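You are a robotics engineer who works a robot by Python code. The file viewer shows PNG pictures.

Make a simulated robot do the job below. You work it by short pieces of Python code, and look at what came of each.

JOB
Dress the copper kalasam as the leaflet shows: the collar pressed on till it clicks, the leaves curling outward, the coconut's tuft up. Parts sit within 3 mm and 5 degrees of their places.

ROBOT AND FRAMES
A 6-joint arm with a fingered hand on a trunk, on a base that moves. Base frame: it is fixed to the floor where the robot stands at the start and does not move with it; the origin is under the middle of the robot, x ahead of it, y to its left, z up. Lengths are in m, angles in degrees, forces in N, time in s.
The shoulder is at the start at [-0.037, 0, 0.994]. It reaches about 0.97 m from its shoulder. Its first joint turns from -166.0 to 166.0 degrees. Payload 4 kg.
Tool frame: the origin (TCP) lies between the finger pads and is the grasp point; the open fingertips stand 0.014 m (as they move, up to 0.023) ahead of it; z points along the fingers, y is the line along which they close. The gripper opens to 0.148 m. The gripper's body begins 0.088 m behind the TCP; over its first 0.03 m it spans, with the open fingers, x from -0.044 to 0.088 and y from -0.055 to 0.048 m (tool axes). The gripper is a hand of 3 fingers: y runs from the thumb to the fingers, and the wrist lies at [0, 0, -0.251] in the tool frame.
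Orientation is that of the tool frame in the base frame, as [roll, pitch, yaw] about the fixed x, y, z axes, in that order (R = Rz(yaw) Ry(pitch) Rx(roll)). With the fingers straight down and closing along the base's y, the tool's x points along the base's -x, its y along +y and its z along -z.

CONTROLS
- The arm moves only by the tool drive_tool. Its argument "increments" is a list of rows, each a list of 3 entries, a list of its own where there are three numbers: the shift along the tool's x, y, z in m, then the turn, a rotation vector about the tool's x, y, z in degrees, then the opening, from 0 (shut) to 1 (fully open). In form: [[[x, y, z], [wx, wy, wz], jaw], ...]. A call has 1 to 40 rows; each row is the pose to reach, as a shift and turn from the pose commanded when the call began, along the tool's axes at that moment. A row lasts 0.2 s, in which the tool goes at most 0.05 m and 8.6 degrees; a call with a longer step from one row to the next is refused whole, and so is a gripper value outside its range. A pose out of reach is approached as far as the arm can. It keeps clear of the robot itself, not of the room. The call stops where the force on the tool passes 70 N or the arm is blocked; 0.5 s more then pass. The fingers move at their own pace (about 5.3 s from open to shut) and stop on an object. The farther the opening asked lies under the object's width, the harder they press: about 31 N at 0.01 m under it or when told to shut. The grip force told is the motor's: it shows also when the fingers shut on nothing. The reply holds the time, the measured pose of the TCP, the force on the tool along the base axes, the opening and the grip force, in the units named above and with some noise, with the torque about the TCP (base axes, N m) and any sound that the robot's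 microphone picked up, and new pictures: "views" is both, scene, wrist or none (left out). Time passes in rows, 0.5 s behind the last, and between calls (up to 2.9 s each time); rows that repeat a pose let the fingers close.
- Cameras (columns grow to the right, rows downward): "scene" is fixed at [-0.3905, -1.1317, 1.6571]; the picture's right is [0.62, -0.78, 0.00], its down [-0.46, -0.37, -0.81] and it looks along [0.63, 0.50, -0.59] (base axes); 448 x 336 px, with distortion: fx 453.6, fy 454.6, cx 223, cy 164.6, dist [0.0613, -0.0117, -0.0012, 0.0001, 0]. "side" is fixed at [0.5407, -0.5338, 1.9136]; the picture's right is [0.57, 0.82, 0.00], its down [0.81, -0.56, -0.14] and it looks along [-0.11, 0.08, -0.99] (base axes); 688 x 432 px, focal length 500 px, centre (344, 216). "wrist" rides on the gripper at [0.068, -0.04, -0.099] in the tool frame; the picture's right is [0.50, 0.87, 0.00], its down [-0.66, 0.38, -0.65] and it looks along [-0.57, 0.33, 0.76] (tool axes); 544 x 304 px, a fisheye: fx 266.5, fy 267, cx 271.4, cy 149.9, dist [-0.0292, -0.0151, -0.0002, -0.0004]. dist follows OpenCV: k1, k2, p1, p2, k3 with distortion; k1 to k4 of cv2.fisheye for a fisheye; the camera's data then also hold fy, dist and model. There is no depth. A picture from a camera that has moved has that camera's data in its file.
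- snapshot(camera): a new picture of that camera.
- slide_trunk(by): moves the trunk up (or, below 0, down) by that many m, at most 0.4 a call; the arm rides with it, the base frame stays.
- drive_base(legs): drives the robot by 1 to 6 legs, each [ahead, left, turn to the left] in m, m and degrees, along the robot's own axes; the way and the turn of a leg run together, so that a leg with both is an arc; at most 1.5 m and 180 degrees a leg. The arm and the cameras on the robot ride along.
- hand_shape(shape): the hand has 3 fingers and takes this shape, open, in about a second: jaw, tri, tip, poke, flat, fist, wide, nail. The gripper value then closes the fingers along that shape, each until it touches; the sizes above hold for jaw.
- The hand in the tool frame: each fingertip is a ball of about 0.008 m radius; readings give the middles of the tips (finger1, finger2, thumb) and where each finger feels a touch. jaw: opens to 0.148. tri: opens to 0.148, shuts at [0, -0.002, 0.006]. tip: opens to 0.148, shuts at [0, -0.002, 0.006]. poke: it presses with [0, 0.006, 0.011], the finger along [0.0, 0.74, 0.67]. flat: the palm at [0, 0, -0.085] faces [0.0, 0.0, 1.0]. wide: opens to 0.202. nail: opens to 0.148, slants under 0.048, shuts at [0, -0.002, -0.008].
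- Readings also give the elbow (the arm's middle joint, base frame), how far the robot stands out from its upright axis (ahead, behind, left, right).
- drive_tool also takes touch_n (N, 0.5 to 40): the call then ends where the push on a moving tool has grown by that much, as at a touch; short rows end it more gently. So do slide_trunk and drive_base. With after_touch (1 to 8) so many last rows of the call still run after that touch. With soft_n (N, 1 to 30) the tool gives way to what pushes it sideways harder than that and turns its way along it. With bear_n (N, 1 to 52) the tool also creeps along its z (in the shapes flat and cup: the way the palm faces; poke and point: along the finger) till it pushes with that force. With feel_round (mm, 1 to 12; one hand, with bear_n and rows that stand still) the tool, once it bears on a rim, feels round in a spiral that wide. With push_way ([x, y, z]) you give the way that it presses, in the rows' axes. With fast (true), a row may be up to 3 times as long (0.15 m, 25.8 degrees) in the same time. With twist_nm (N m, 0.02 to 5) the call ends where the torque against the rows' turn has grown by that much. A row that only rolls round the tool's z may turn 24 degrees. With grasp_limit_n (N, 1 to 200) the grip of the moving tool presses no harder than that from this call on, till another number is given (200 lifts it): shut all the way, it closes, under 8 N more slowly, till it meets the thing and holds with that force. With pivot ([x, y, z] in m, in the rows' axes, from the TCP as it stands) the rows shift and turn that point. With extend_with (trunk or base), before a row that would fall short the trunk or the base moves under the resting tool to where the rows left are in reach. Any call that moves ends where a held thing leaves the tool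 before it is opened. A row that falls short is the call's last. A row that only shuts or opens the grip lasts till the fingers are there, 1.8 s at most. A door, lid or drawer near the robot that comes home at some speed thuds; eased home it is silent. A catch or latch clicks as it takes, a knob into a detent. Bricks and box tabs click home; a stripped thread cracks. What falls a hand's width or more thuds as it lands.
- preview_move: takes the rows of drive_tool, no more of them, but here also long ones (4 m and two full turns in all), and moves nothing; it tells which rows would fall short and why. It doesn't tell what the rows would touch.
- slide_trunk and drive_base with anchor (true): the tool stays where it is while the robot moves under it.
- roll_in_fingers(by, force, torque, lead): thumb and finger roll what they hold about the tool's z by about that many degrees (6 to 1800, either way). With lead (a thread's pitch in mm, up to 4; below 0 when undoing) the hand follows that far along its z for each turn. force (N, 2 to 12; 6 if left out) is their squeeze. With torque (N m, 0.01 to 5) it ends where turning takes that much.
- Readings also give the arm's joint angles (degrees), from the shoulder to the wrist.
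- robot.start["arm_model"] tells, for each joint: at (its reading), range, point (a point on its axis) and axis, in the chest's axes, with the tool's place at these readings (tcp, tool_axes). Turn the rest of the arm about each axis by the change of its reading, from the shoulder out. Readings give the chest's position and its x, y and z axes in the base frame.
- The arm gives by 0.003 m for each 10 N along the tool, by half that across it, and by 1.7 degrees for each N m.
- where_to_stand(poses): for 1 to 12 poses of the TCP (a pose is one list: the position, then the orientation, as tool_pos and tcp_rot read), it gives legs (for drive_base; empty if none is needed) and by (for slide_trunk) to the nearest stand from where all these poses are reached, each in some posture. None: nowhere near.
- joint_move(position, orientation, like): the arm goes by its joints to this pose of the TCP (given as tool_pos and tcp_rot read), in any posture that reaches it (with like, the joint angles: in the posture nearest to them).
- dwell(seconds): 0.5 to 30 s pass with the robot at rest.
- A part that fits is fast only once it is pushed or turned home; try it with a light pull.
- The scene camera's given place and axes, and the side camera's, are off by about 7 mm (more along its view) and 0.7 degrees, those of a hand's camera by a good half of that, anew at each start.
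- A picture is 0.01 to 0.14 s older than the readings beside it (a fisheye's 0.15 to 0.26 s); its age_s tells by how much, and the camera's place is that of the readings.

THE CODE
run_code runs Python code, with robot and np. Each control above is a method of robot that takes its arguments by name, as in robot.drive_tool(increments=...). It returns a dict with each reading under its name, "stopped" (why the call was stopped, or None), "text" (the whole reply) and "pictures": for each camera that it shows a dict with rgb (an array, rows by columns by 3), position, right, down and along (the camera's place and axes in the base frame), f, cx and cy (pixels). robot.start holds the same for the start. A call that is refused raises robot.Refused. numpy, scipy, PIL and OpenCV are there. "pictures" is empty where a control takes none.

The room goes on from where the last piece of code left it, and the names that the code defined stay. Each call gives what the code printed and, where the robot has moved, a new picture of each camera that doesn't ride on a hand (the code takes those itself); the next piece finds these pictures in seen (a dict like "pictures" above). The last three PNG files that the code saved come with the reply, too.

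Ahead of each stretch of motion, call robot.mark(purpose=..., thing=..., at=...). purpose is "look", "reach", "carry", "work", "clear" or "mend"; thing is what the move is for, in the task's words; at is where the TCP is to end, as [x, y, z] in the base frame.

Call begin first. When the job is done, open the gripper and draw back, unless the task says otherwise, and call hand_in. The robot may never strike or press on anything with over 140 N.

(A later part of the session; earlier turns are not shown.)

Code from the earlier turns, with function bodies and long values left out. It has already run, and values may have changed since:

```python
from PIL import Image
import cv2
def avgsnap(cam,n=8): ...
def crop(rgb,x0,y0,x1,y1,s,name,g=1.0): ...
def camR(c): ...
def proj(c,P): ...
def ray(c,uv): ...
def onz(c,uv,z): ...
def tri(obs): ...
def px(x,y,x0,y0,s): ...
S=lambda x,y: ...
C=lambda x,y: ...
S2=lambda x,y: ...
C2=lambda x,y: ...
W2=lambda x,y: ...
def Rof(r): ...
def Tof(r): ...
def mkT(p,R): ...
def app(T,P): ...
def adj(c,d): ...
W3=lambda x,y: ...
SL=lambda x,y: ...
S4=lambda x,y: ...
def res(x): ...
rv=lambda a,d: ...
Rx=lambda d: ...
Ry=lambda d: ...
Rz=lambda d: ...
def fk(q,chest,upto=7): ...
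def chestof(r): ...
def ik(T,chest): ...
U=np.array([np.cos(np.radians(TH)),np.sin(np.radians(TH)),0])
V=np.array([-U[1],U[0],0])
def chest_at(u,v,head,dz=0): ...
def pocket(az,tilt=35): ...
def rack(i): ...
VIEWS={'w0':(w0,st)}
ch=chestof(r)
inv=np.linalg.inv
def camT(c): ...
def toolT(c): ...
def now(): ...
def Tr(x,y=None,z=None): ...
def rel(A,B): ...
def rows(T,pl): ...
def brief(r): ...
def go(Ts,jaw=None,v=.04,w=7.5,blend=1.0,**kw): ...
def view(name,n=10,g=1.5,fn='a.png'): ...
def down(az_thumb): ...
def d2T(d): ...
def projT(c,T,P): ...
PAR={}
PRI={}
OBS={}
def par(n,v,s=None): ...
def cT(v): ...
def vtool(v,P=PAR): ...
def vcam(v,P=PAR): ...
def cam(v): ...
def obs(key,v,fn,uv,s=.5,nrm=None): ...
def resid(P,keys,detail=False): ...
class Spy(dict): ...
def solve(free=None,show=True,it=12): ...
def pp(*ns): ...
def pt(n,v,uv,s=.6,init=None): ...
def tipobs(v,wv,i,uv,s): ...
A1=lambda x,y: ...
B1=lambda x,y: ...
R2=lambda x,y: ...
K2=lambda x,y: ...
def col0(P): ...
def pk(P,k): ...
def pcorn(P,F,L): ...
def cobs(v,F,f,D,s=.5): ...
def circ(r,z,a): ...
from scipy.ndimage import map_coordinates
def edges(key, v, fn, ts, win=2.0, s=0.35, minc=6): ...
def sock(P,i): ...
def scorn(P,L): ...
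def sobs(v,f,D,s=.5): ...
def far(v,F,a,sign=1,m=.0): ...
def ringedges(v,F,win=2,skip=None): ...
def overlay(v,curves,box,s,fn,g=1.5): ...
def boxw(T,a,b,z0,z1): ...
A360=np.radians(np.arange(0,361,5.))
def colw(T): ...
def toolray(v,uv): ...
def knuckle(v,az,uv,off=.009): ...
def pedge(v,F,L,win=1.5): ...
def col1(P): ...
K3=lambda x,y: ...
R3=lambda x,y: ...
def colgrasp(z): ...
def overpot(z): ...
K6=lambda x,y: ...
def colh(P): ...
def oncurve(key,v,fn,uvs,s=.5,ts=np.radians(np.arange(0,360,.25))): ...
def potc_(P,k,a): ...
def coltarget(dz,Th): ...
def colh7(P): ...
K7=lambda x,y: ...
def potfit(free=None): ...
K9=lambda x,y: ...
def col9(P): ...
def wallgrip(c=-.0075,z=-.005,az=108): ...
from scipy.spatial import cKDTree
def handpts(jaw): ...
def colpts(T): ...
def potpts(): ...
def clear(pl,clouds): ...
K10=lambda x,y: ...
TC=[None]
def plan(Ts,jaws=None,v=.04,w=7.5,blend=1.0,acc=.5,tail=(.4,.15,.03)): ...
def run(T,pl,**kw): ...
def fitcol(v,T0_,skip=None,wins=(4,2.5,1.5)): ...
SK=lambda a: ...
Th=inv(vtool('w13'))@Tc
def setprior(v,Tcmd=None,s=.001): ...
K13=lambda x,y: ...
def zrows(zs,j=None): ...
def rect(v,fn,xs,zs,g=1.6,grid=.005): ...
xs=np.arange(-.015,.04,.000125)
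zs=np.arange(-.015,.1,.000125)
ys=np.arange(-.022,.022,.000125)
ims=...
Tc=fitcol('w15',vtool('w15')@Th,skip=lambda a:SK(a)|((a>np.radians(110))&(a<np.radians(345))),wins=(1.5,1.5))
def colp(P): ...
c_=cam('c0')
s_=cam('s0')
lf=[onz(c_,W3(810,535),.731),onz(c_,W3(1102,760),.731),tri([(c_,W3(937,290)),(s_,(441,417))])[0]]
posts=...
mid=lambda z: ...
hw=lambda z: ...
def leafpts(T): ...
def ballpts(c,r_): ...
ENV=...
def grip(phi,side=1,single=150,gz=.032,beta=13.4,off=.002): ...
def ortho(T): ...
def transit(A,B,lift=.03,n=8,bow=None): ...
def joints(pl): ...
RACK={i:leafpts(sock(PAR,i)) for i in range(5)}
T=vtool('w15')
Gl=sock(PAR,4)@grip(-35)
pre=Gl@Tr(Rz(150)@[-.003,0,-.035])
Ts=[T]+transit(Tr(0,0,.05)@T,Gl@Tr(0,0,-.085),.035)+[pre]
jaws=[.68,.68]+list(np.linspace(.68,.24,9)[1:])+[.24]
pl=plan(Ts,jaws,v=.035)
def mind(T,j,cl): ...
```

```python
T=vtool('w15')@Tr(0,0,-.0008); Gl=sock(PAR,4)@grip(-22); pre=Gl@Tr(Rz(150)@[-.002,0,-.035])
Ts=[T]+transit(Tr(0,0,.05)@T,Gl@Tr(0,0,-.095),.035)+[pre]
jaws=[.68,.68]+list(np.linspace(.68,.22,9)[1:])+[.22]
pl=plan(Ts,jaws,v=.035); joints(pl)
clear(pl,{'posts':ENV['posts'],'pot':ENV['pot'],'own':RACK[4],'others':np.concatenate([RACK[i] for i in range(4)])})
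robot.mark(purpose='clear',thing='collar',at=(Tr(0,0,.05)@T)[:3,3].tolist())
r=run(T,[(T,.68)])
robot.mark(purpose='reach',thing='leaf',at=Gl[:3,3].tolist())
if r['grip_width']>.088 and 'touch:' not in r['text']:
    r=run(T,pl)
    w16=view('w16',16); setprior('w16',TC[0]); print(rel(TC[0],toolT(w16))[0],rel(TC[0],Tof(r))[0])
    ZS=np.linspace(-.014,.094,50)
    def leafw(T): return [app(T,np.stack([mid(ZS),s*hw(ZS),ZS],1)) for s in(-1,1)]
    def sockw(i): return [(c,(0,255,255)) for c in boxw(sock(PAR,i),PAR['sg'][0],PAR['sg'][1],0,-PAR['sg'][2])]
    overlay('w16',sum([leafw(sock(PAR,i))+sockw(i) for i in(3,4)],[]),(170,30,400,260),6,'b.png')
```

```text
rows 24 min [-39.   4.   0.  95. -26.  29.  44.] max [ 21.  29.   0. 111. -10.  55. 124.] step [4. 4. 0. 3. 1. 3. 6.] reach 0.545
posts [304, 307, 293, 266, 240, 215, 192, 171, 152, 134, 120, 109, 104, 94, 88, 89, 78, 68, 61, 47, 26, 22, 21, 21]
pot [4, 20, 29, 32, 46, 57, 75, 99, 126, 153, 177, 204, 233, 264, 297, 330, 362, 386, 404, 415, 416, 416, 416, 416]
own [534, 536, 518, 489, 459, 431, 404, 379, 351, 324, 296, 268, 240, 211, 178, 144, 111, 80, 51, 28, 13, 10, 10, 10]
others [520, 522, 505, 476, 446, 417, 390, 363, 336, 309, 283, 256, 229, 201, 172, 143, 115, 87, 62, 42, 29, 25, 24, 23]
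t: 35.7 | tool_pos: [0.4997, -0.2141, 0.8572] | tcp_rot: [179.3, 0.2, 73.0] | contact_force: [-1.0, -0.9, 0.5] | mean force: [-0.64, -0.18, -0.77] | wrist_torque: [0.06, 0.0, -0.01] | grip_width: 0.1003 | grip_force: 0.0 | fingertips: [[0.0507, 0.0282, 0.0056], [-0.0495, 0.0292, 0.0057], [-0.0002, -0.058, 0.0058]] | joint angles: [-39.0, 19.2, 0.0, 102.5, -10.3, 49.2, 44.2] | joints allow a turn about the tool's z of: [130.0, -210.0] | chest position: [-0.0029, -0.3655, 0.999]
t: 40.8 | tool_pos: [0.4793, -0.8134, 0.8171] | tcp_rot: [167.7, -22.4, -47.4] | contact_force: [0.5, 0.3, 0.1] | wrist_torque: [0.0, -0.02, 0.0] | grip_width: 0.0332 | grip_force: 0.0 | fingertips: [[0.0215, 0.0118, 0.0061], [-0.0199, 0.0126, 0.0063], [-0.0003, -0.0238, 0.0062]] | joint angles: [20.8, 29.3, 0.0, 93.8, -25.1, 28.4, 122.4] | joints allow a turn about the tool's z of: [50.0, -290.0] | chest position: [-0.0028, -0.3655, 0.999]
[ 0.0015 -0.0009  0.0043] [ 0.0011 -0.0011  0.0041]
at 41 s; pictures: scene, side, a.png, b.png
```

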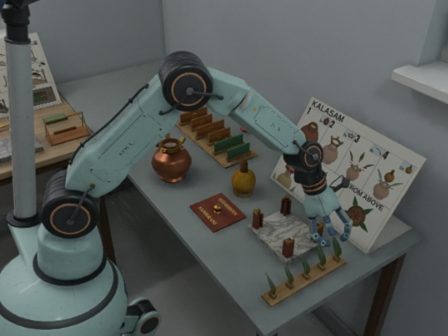

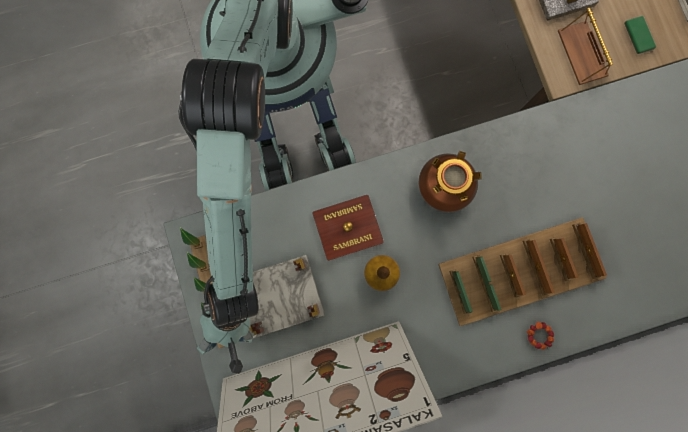

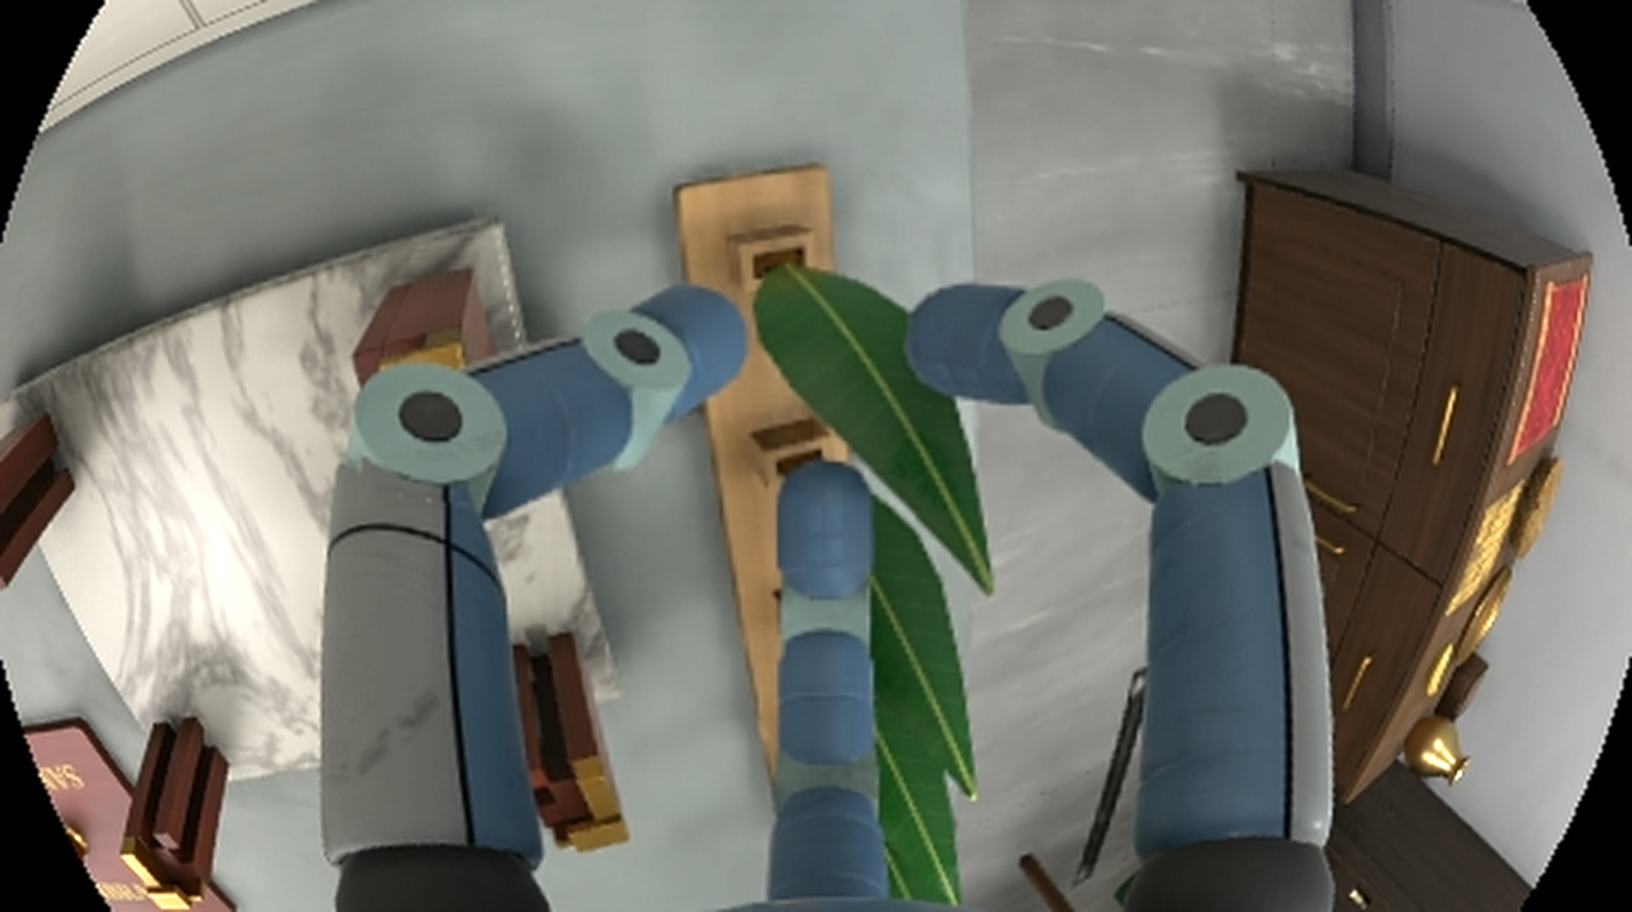

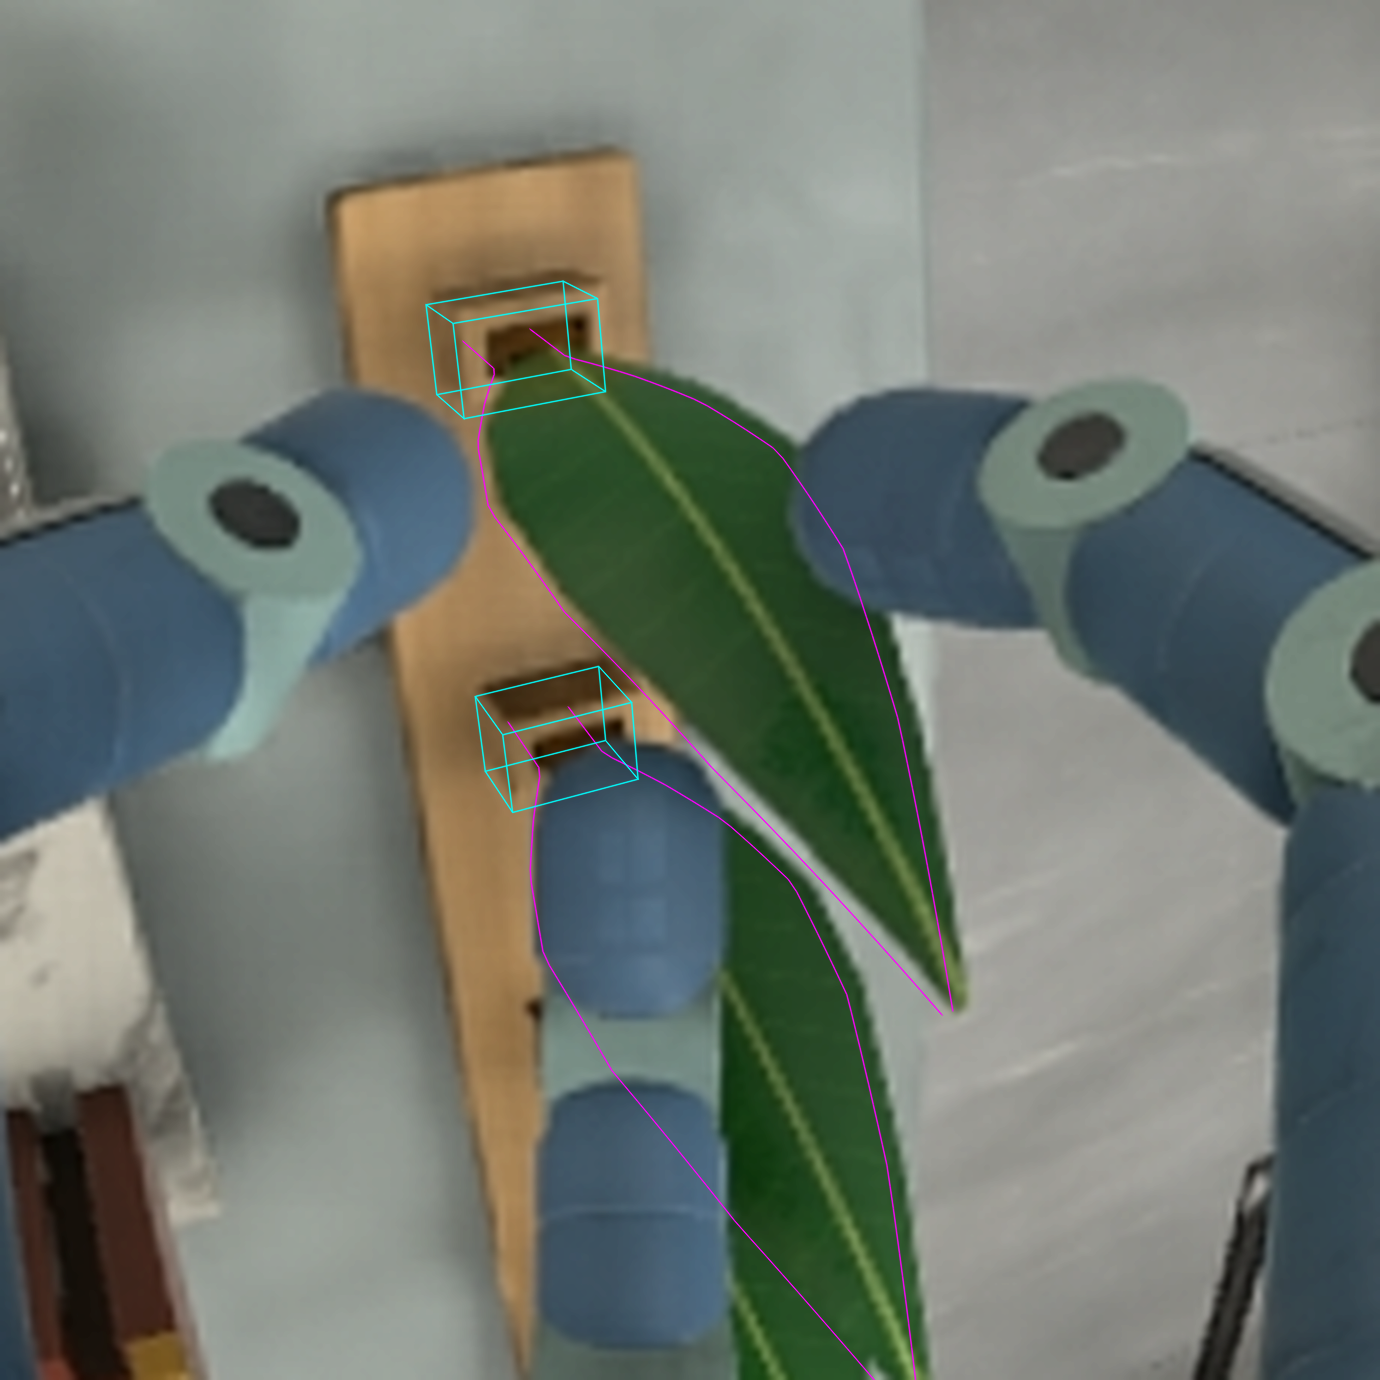

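```python
from scipy.interpolate import CubicSpline
sd16=avgsnap('side',12); sc16=avgsnap('scene',12); VIEWS['s16']=(sd16,None); VIEWS['c16']=(sc16,None)
setprior('w16',None,.0012)
K16=lambda x,y:px(x,y,170,30,6)
KZ=np.array([.003,.012,.022,.034,.05,.07,.094])
par('lp',[.0007,.05,2.93,0,.094],[.001,.05,1,.1,.002]); par('lw',[.005,.0095,.0135,.0155,.0145,.009,.0005],.002)
def lcurve(P,z,s):
    p=P['lp']; w_=CubicSpline(KZ,P['lw'])(z); sl=p[1]+2*p[2]*z; f=p[3]*w_*abs(s)/np.hypot(1,sl)
    return np.stack([p[0]+p[1]*z+p[2]*z*z+f,s*w_,z-f*sl],1)
def ltip(P): return lcurve(P,P['lp'][4:5],0)[0]
for n,i in[('tip1',0),('tip2',1),('tip3',2),('tip5',4)]:
    for k in [k for k in OBS if k[0]==n]:
        v,fn,uv,s,_=OBS[k]; obs(n,v,(lambda P,i=i:app(sock(P,i),ltip(P))),uv,s*1.3)
obs('tip5','w16',lambda P:app(sock(P,4),ltip(P)),K16(962,1008),.8); obs('tip4','w16',lambda P:app(sock(P,3),ltip(P)),W3(974,799),.8)
crop(w16['rgb'],225,60,295,170,12,'a.png',1.7)
crop(sc16['rgb'],290,165,370,280,9,'b.png',1.7)
print([knuckle('w16',a,uv) for a,uv in[(-90,K16(255,513)),(-90,W3(430,416)),(30,K16(1081,446)),(30,W3(1216,418))]])
```

```text
[array([ 0.0345, -0.0149]), array([ 0.0539, -0.0417]), array([ 0.0401, -0.0104]), array([ 0.0524, -0.041 ])]
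at 41 s; pictures: a.png, b.png
```

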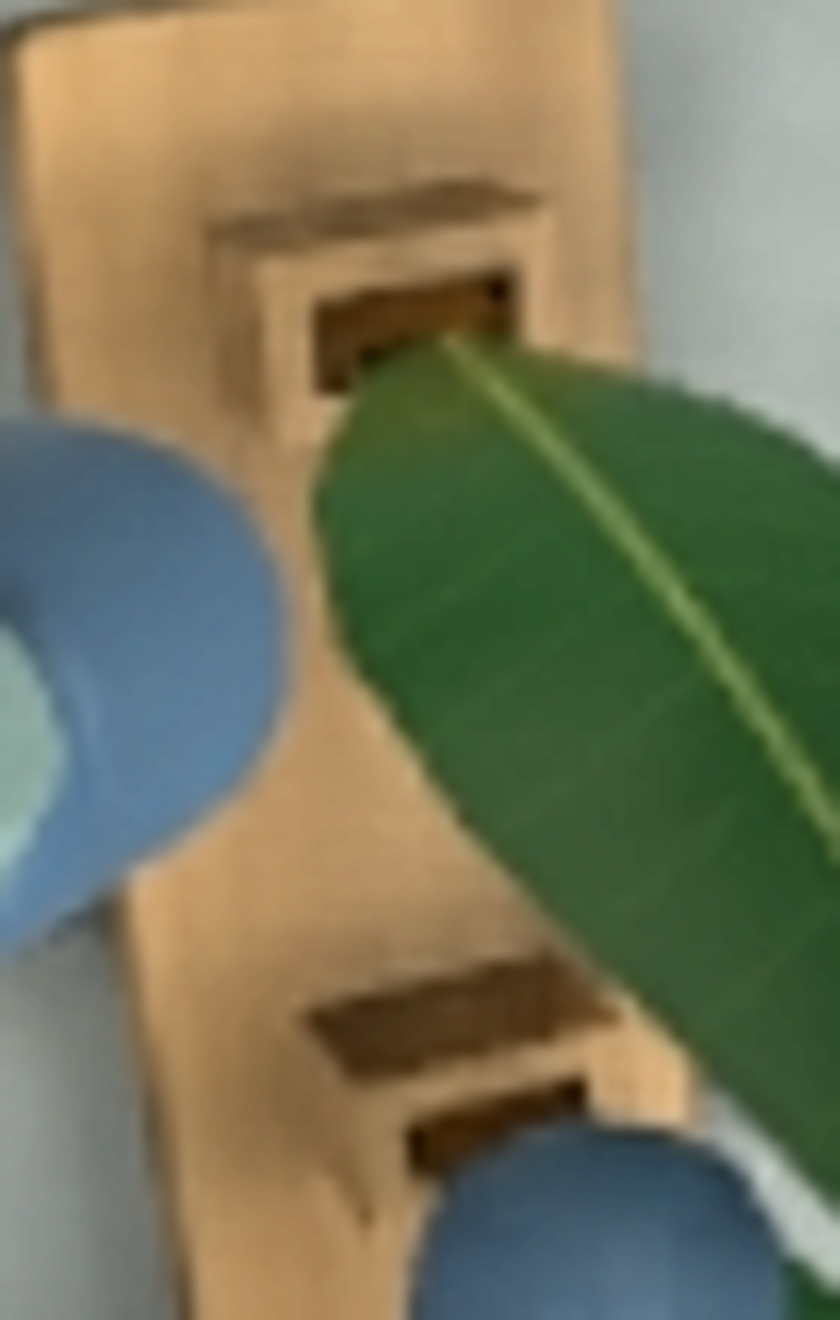

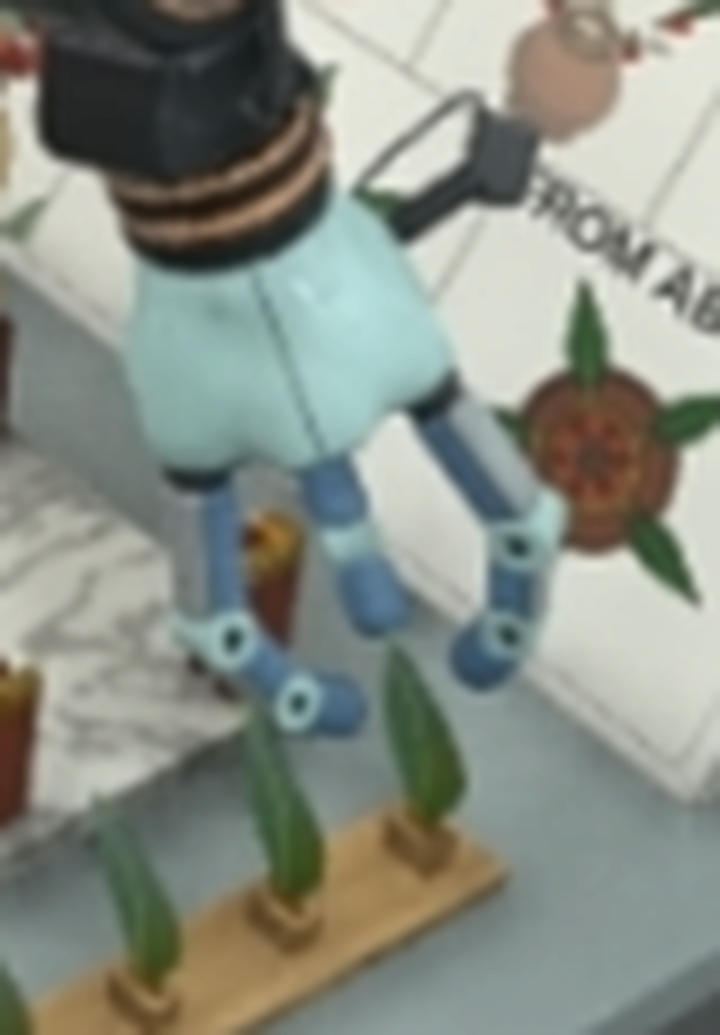

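```python
def handpts(jaw):
    r_=.008+.074*jaw; pts_=[]; rad=[]
    for az in(30,150,-90):
        sl=np.radians(np.interp(r_,[.008,.024,.047,.075],[38,27,10,0] if az==-90 else [55,44,28,0]))
        K=np.array([[r_,.006,.008],[r_+.023*np.sin(sl),.006-.023*np.cos(sl),.0095],[np.interp(r_,[.008,.024,.046,.06],[.044,.053,.063,.068]),np.interp(r_,[.008,.06],[-.039,-.049]),.011],[.035,-.095,.012]])
        for a,b in zip(K,K[1:]):
            for t in np.linspace(0,1,8):
                q=a+(b-a)*t; pts_.append(Rz(az)@[q[0],0,q[1]]); rad.append(q[2])
    for p,q in [([0,0,-.135],.05),([.07,-.04,-.105],.022),([0,0,-.19],.04),([0,0,-.251],.06)]: pts_.append(p); rad.append(q)
    return np.array(pts_),np.array(rad)
Q16=lambda x,y:px(x,y,225,60,12)
sobs('w16',Q16,{(4,-1,-1,1):(209,228),(4,-1,-1,0):(258,257),(4,-1,1,0):(551,203),(4,-1,1,1):(485,178),(4,1,-1,0):(277,447),(3,-1,-1,1):(302,1014),(3,-1,-1,0):(356,1086),(3,-1,1,0):(620,1020),(3,-1,1,1):(548,954)})
def ledge(key,v,F,s,zs,win=2.,sg=.5): return edges((key,s),v,(lambda P,z:app(F(P),lcurve(P,z,s))),zs,win,sg)
def rib(key,v,F,zs,win=2.,sg=.4):
    c=VIEWS[v][0]; T=vcam(v); zs=np.array(zs); fn=lambda P,z:app(F(P),lcurve(P,z,0)+[-.001,0,0]); uv=projT(c,T,fn(PAR,zs)); tg=projT(c,T,fn(PAR,zs+1e-4))-uv
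    n=np.stack([-tg[:,1],tg[:,0]],1); n/=np.linalg.norm(n,axis=1)[:,None]; o=np.arange(-win-1.5,win+1.51,.1); img=c['rgb'].astype(float); img=img[...,0]+img[...,1]-1.5*img[...,2]
    q=uv[:,None]+o[None,:,None]*n[:,None]; pr=map_coordinates(img,[q[...,1],q[...,0]],order=3,mode='nearest'); g=pr[:,15:-15]-np.maximum(pr[:,30:],pr[:,:-30]); j=g.argmax(1); oo=o[15:-15]
    ok=(j>0)&(j<len(oo)-1)&(g.max(1)>12)
    if ok.sum()==0: OBS.pop(((key,0),v),None); return 0
    zz=zs[ok]; obs((key,0),v,(lambda P:fn(P,zz)),(uv+oo[j][:,None]*n)[ok],sg,n[ok]); return ok.sum()
SF=lambda i:(lambda P:sock(P,i))
solve(show=False)
for win in(3,1.5):
    print(ledge('l4','w16',SF(4),-1,np.linspace(.006,.09,22),win),ledge('l4','w16',SF(4),1,np.r_[np.linspace(.006,.032,8),np.linspace(.062,.09,8)],win),rib('l4','w16',SF(4),np.linspace(.006,.085,15),win),ledge('l3','w16',SF(3),1,np.linspace(.025,.07,10),win),rib('l3','w16',SF(3),np.linspace(.045,.085,8),win))
    for v in('w2','w3'):
        for s in(1,-1): ledge('l2',v,SF(2),s,np.linspace(.012,.06 if v=='w2' else .02,8 if v=='w2' else 2),win,1.)
    for i,L in[(0,[(345,345),(337,390),(280,560),(240,655),(190,735),(130,825)]),(1,[(690,640),(655,725),(610,830)])]:
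        oncurve('lm%d'%i,'w2',(lambda P,z,i=i:app(sock(P,i),(lcurve(P,z,1)+lcurve(P,z,-1)+2*lcurve(P,z,0))/4)),[R2(*p) for p in L],.6,np.linspace(0,.094,300))
    solve()
pp('lp','lw','rack','d_w16','dW','sg')
ZS=np.linspace(.003,.094,50)
def leafw(T): return [app(T,lcurve(PAR,ZS,s)) for s in(-1,1)]
mid=lambda z:PAR['lp'][0]+PAR['lp'][1]*z+PAR['lp'][2]*np.maximum(z,0)**2
BETA=np.degrees(np.arctan(PAR['lp'][1]+2*PAR['lp'][2]*.032)); print(BETA,mid(.032))
RACK={i:leafpts(sock(PAR,i)) for i in range(5)}; Gl=sock(PAR,4)@grip(-22,beta=BETA)
clear([(Gl@Tr(0,0,-z),j) for z,j in((.03,.22),(.02,.2),(.01,.18),(0,.16),(0,.03))],{'posts':ENV['posts'],'own':RACK[4],'others':np.concatenate([RACK[i] for i in range(4)])})
overlay('w16',sum([leafw(sock(PAR,i))+sockw(i) for i in(3,4)],[]),(170,30,400,260),6,'b.png')
overlay('w2',sum([leafw(sock(PAR,i))+sockw(i) for i in(0,1,2)],[]),(220,150,430,295),7,'a.png')
```

```text
22 16 13 10 8
rms 0.75 bad {('p6n', 'w0'): 2.5, ('p5n', 'w0'): 3.8, ('p4n', 'c0'): 2.9, ('wt', 'w0'): 1.8, ('tip2', 'w1'): 1.9, (('pe', 4, 1, 1), 'w2'): 2.0}
21 16 13 10 8
rms 0.74 bad {('p6n', 'w0'): 2.5, ('p5n', 'w0'): 3.8, ('p4n', 'c0'): 2.9, ('wt', 'w0'): 1.8, ('tip2', 'w1'): 1.9, (('pe', 4, 1, 1), 'w2'): 2.0}
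lp [0.0006 0.0245 3.2691 0.0557 0.0941] +- [0.0003 0.0127 0.1219 0.0122 0.0004]
lw [0.0068 0.0093 0.0135 0.016  0.015  0.0095 0.0009] +- [0.0008 0.0003 0.0002 0.0002 0.0002 0.0002 0.0003]
rack [ 0.2738 -0.7645  0.7501  2.8385  0.0549] +- [0.0005 0.0006 0.0008 0.0023 0.0001]
d_w16 [-0.0017 -0.0001 -0.0007 -0.0006 -0.001   0.0008] +- [0.0007 0.0007 0.0007 0.0018 0.0017 0.0018]
dW [-0.002  -0.0004 -0.0039 -0.0004  0.     -0.0003] +- [0.0003 0.0003 0.0004 0.0012 0.0013 0.0012]
sg [0.0059 0.0091 0.0123] +- [0.0001 0.0001 0.0003]
13.152608889089631 0.0046870103794407056
posts [16, 12, 8, 5, 6]
own [9, 7, 5, 4, -1]
others [9, 5, 2, -1, 2]
at 41 s; pictures: b.png, a.png
```

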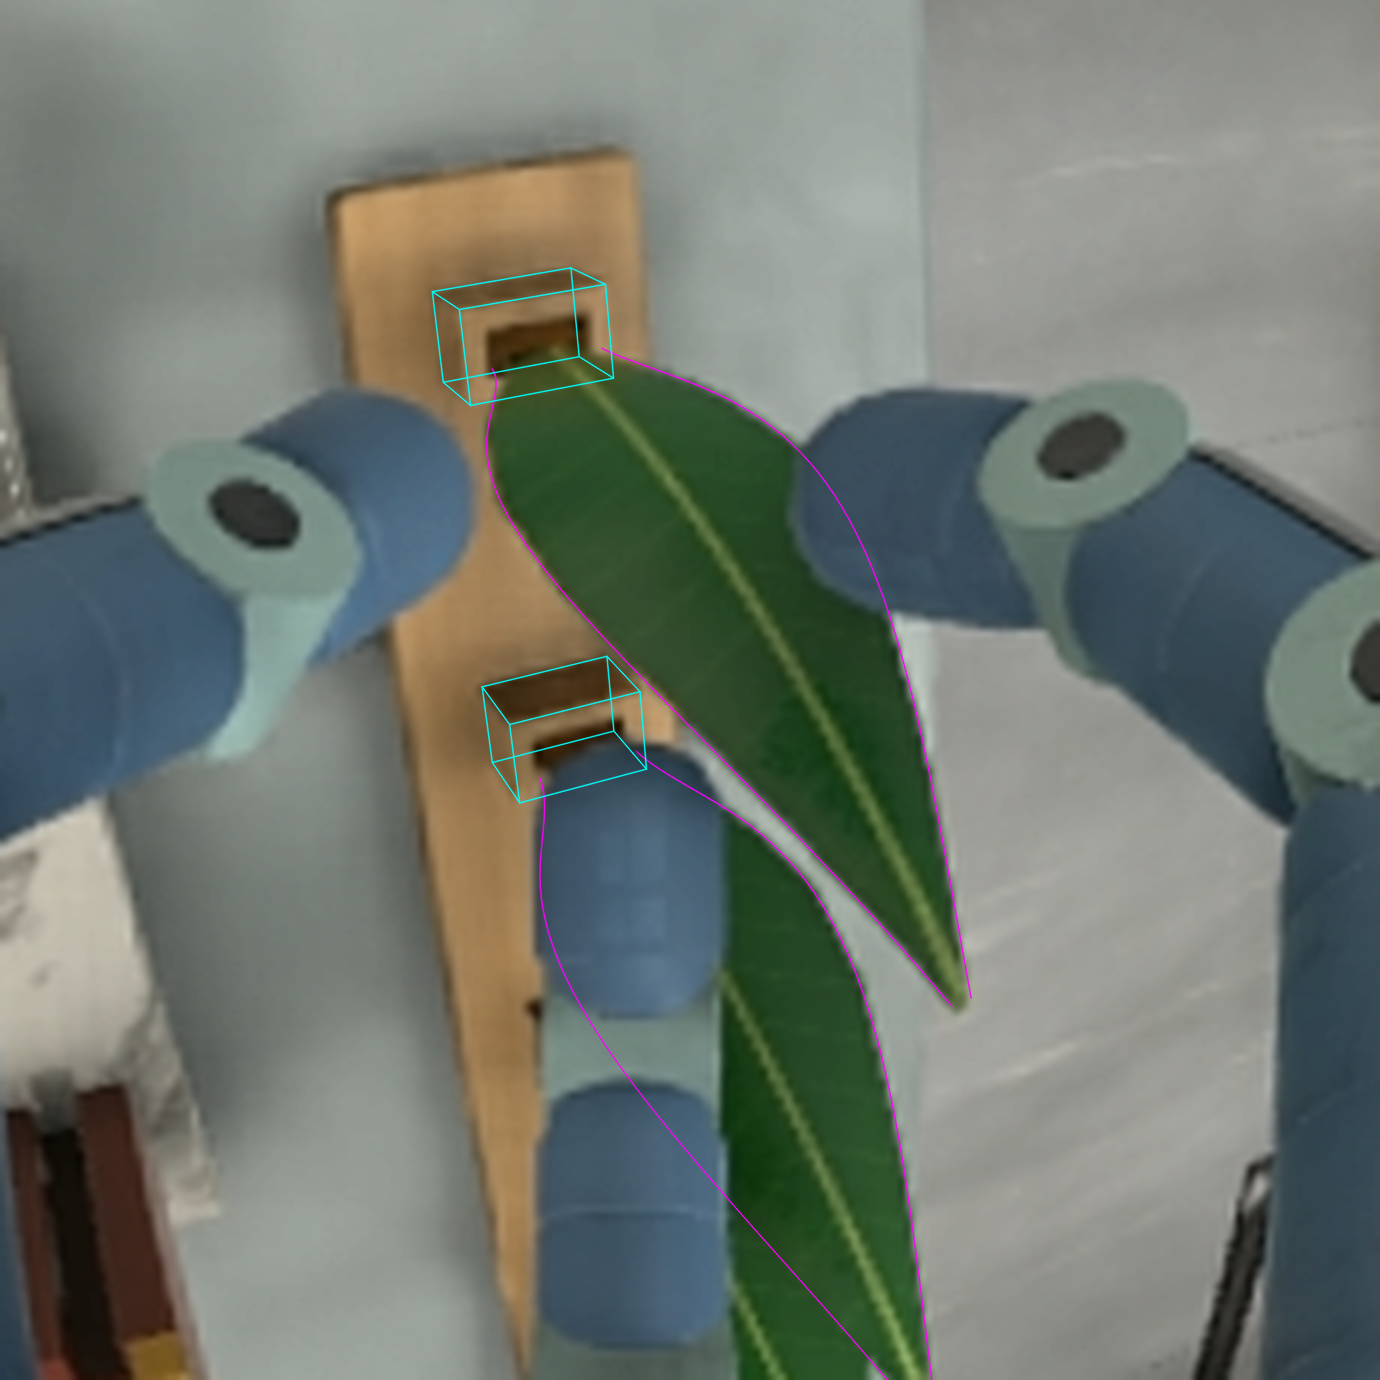

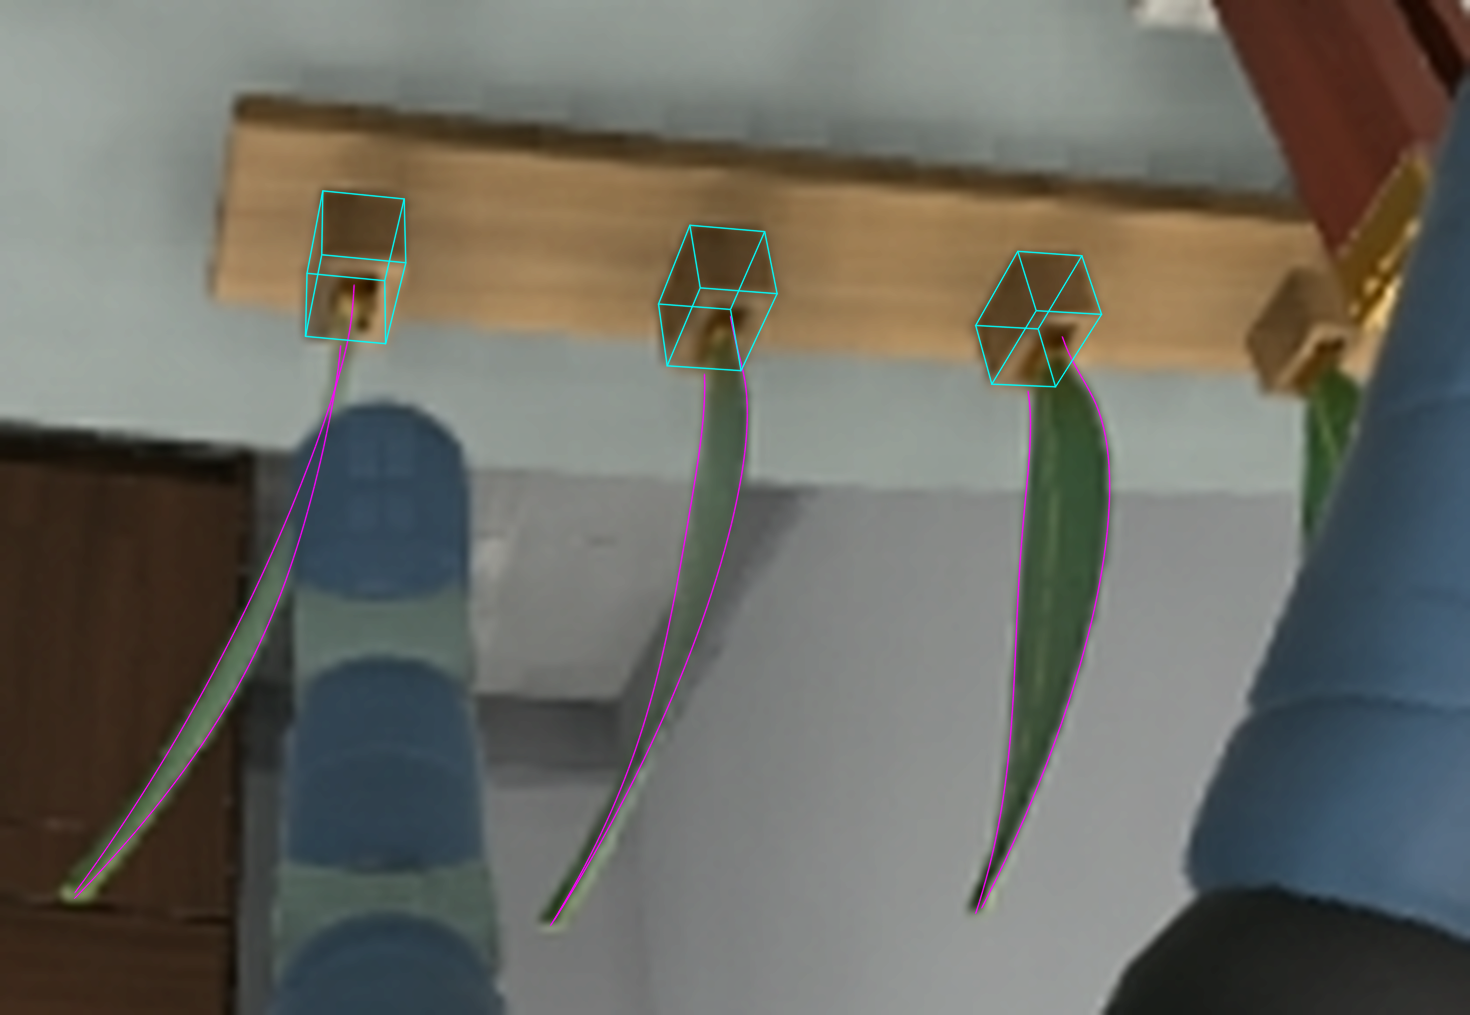

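```python
bet=lambda gz:np.degrees(np.arctan(PAR['lp'][1]+2*PAR['lp'][2]*gz))
hw=lambda z:np.where(np.asarray(z)<.003,.0048,CubicSpline(KZ,PAR['lw'])(np.maximum(z,.003)))
RACK={i:leafpts(sock(PAR,i)) for i in range(5)}
print(tri([(cam('w16'),W3(461,345)),(cam('s0'),S(600,990))]),tri([(cam('w16'),W3(627,840)),(cam('s0'),S(488,590)),(cam('w1'),B1(472,535))]))
for i in(4,3):
  for gz in(.026,.032,.038):
    print(i,gz,round(bet(gz),1),[(phi,mind(sock(PAR,i)@grip(phi,gz=gz,beta=bet(gz)),.12,ENV['posts']),mind(sock(PAR,i)@grip(phi,gz=gz,beta=bet(gz),off=.004),.12,RACK[i-1])) for phi in(-35,-30,-26,-22,30,40)])
overlay('w16',[circ(.016,0,A360)+p for p in posts[:2]]+[circ(.016,-.06,A360)+p for p in posts[:2]],(90,60,260,300),5,'a.png')
hp,rad=handpts(.22); im=np.array(crop(sc16['rgb'],290,165,370,280,9,None,1.7)).copy(); Pw=app(vtool('w16'),hp); uv=(projT(sc16,vcam('c16'),Pw)-[290,165]+.5)*9
for q,p,a in zip(uv,Pw,rad): cv2.circle(im,tuple(np.int32(q)),int(a/np.linalg.norm(p-vcam('c16')[:3,3])*470*9),(255,0,0),1)
Image.fromarray(im).save('b.png')
```

```text
(array([ 0.517 , -0.7667,  0.8054]), [array([-1.1, -0.7]), array([-0.3, -0.1])]) (array([ 0.3963, -0.7278,  0.8056]), [array([-0.1,  0.3]), array([-0.2,  0.3]), array([ 0.4, -0.2])])
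4 0.026 11.0 [(-35, -7, 5), (-30, -3, 3), (-26, -2, 2), (-22, 1, 1), (30, 41, 3), (40, 43, 6)]
4 0.032 13.2 [(-35, -5, 4), (-30, -2, 3), (-26, 2, 2), (-22, 5, 1), (30, 41, 3), (40, 42, 5)]
4 0.038 15.3 [(-35, -2, 4), (-30, 3, 3), (-26, 6, 2), (-22, 9, 1), (30, 41, 3), (40, 42, 5)]
3 0.026 11.0 [(-35, 14, 5), (-30, 15, 3), (-26, 17, 2), (-22, 19, 1), (30, 57, 3), (40, 60, 6)]
3 0.032 13.2 [(-35, 16, 4), (-30, 18, 3), (-26, 21, 2), (-22, 24, 1), (30, 59, 3), (40, 61, 5)]
3 0.038 15.3 [(-35, 19, 4), (-30, 22, 3), (-26, 25, 2), (-22, 29, 1), (30, 60, 3), (40, 60, 5)]
at 41 s; pictures: a.png, b.png
```

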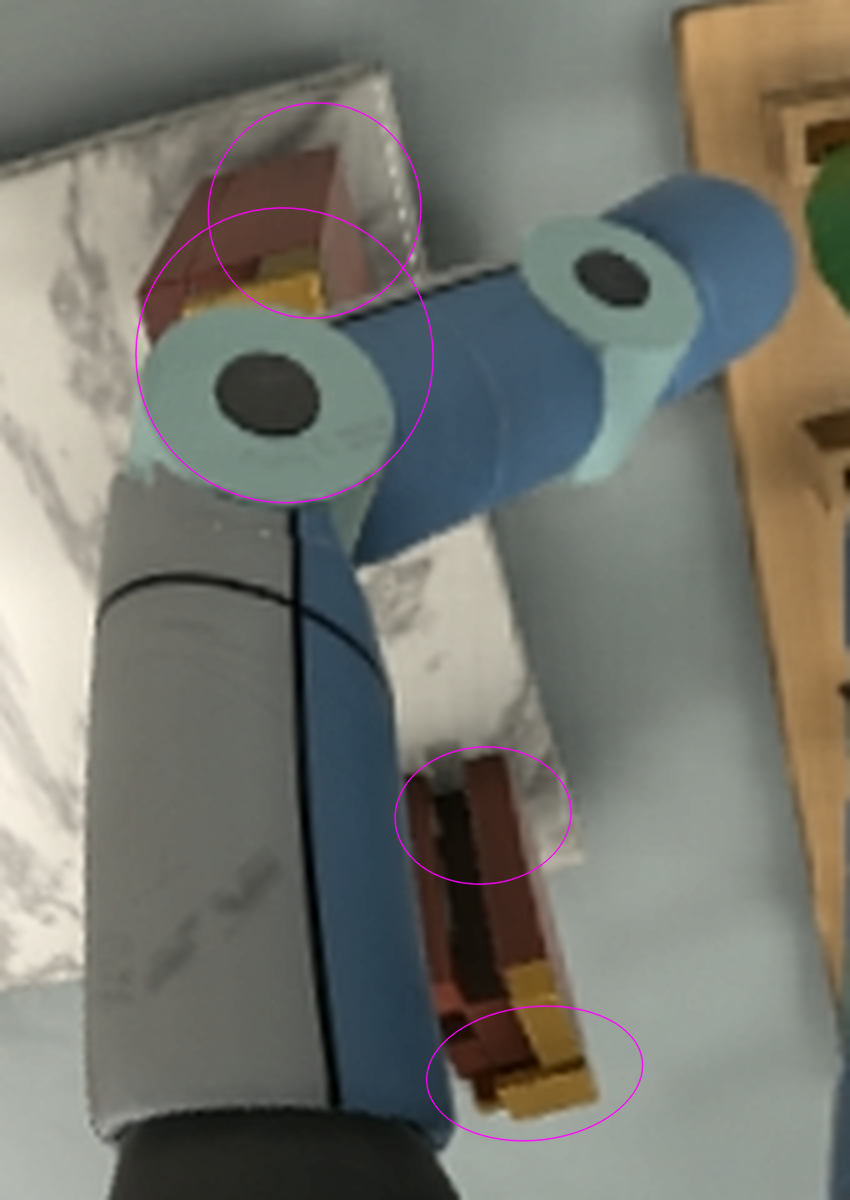

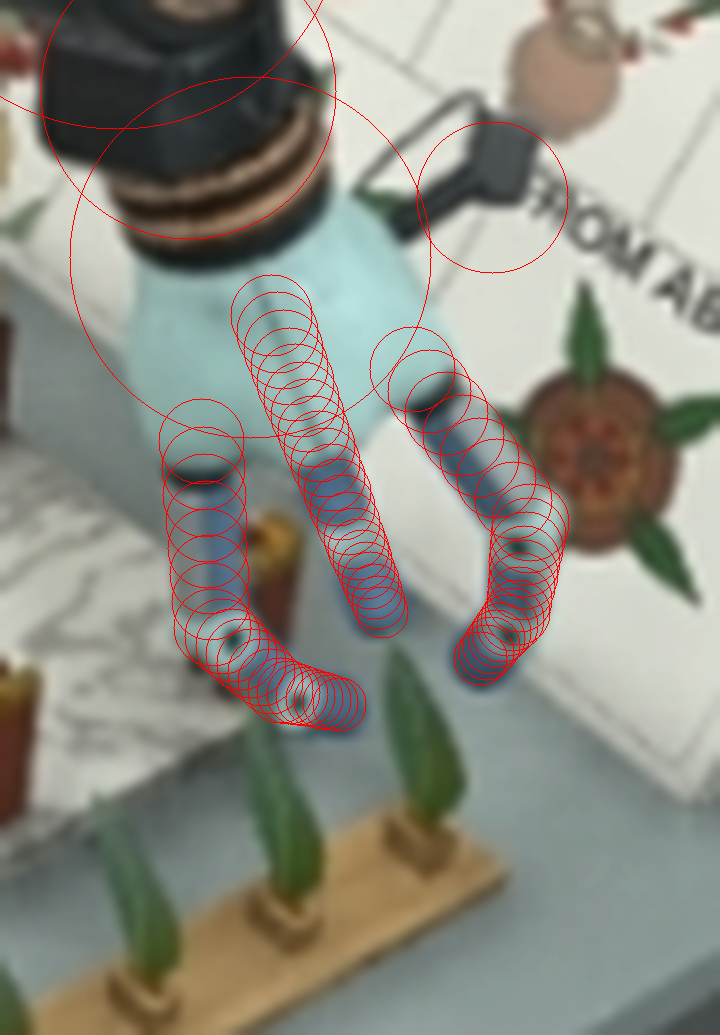

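```python
def lgrip(phi,off=.002,gz=.032): return grip(phi,gz=gz,beta=bet(gz),off=off)
T=vtool('w16'); G=sock(PAR,4)@lgrip(-26,.003)
pl=plan([T,sock(PAR,4)@lgrip(-26,.004)@Tr(0,0,-.018),G],[.22,.14,.13],v=.007)
clear(pl,{'posts':ENV['posts'],'own':RACK[4],'others':RACK[3]})
r=run(T,pl)
w17=view('w17',16,fn=None); setprior('w17',TC[0]); print(rel(TC[0],toolT(w17))[0],rel(TC[0],Tof(r))[0])
overlay('w17',sum([leafw(sock(PAR,i))+sockw(i) for i in(3,4)],[]),(190,60,400,304),6,'a.png'); crop(w17['rgb'],215,60,315,170,12,'b.png',1.7)
```

```text
posts [15, 13, 9, 6, 4, 3, 2, 2]
own [10, 8, 6, 5, 4, 4, 4, 4]
others [10, 10, 9, 6, 3, 2, 1, 1]
t: 42.9 | tool_pos: [0.4825, -0.826, 0.7895] | tcp_rot: [163.6, -24.2, -47.2] | contact_force: [-0.2, 0.5, 0.1] | wrist_torque: [-0.01, 0.02, 0.01] | grip_width: 0.0186 | grip_force: 0.2 | fingertips: [[0.0119, 0.0073, 0.0045], [-0.0112, 0.0065, 0.0037], [0.0004, -0.0148, 0.0048]] | joint angles: [19.4, 33.6, 0.0, 92.4, -38.2, 27.8, 136.1] | joints allow a turn about the tool's z of: [30.0, -310.0] | chest position: [-0.0028, -0.3656, 0.9989]
[ 0.0003 -0.0014 -0.0015] [ 0.0009 -0.0009 -0.0015]
at 43 s; pictures: scene, side, a.png, b.png
```

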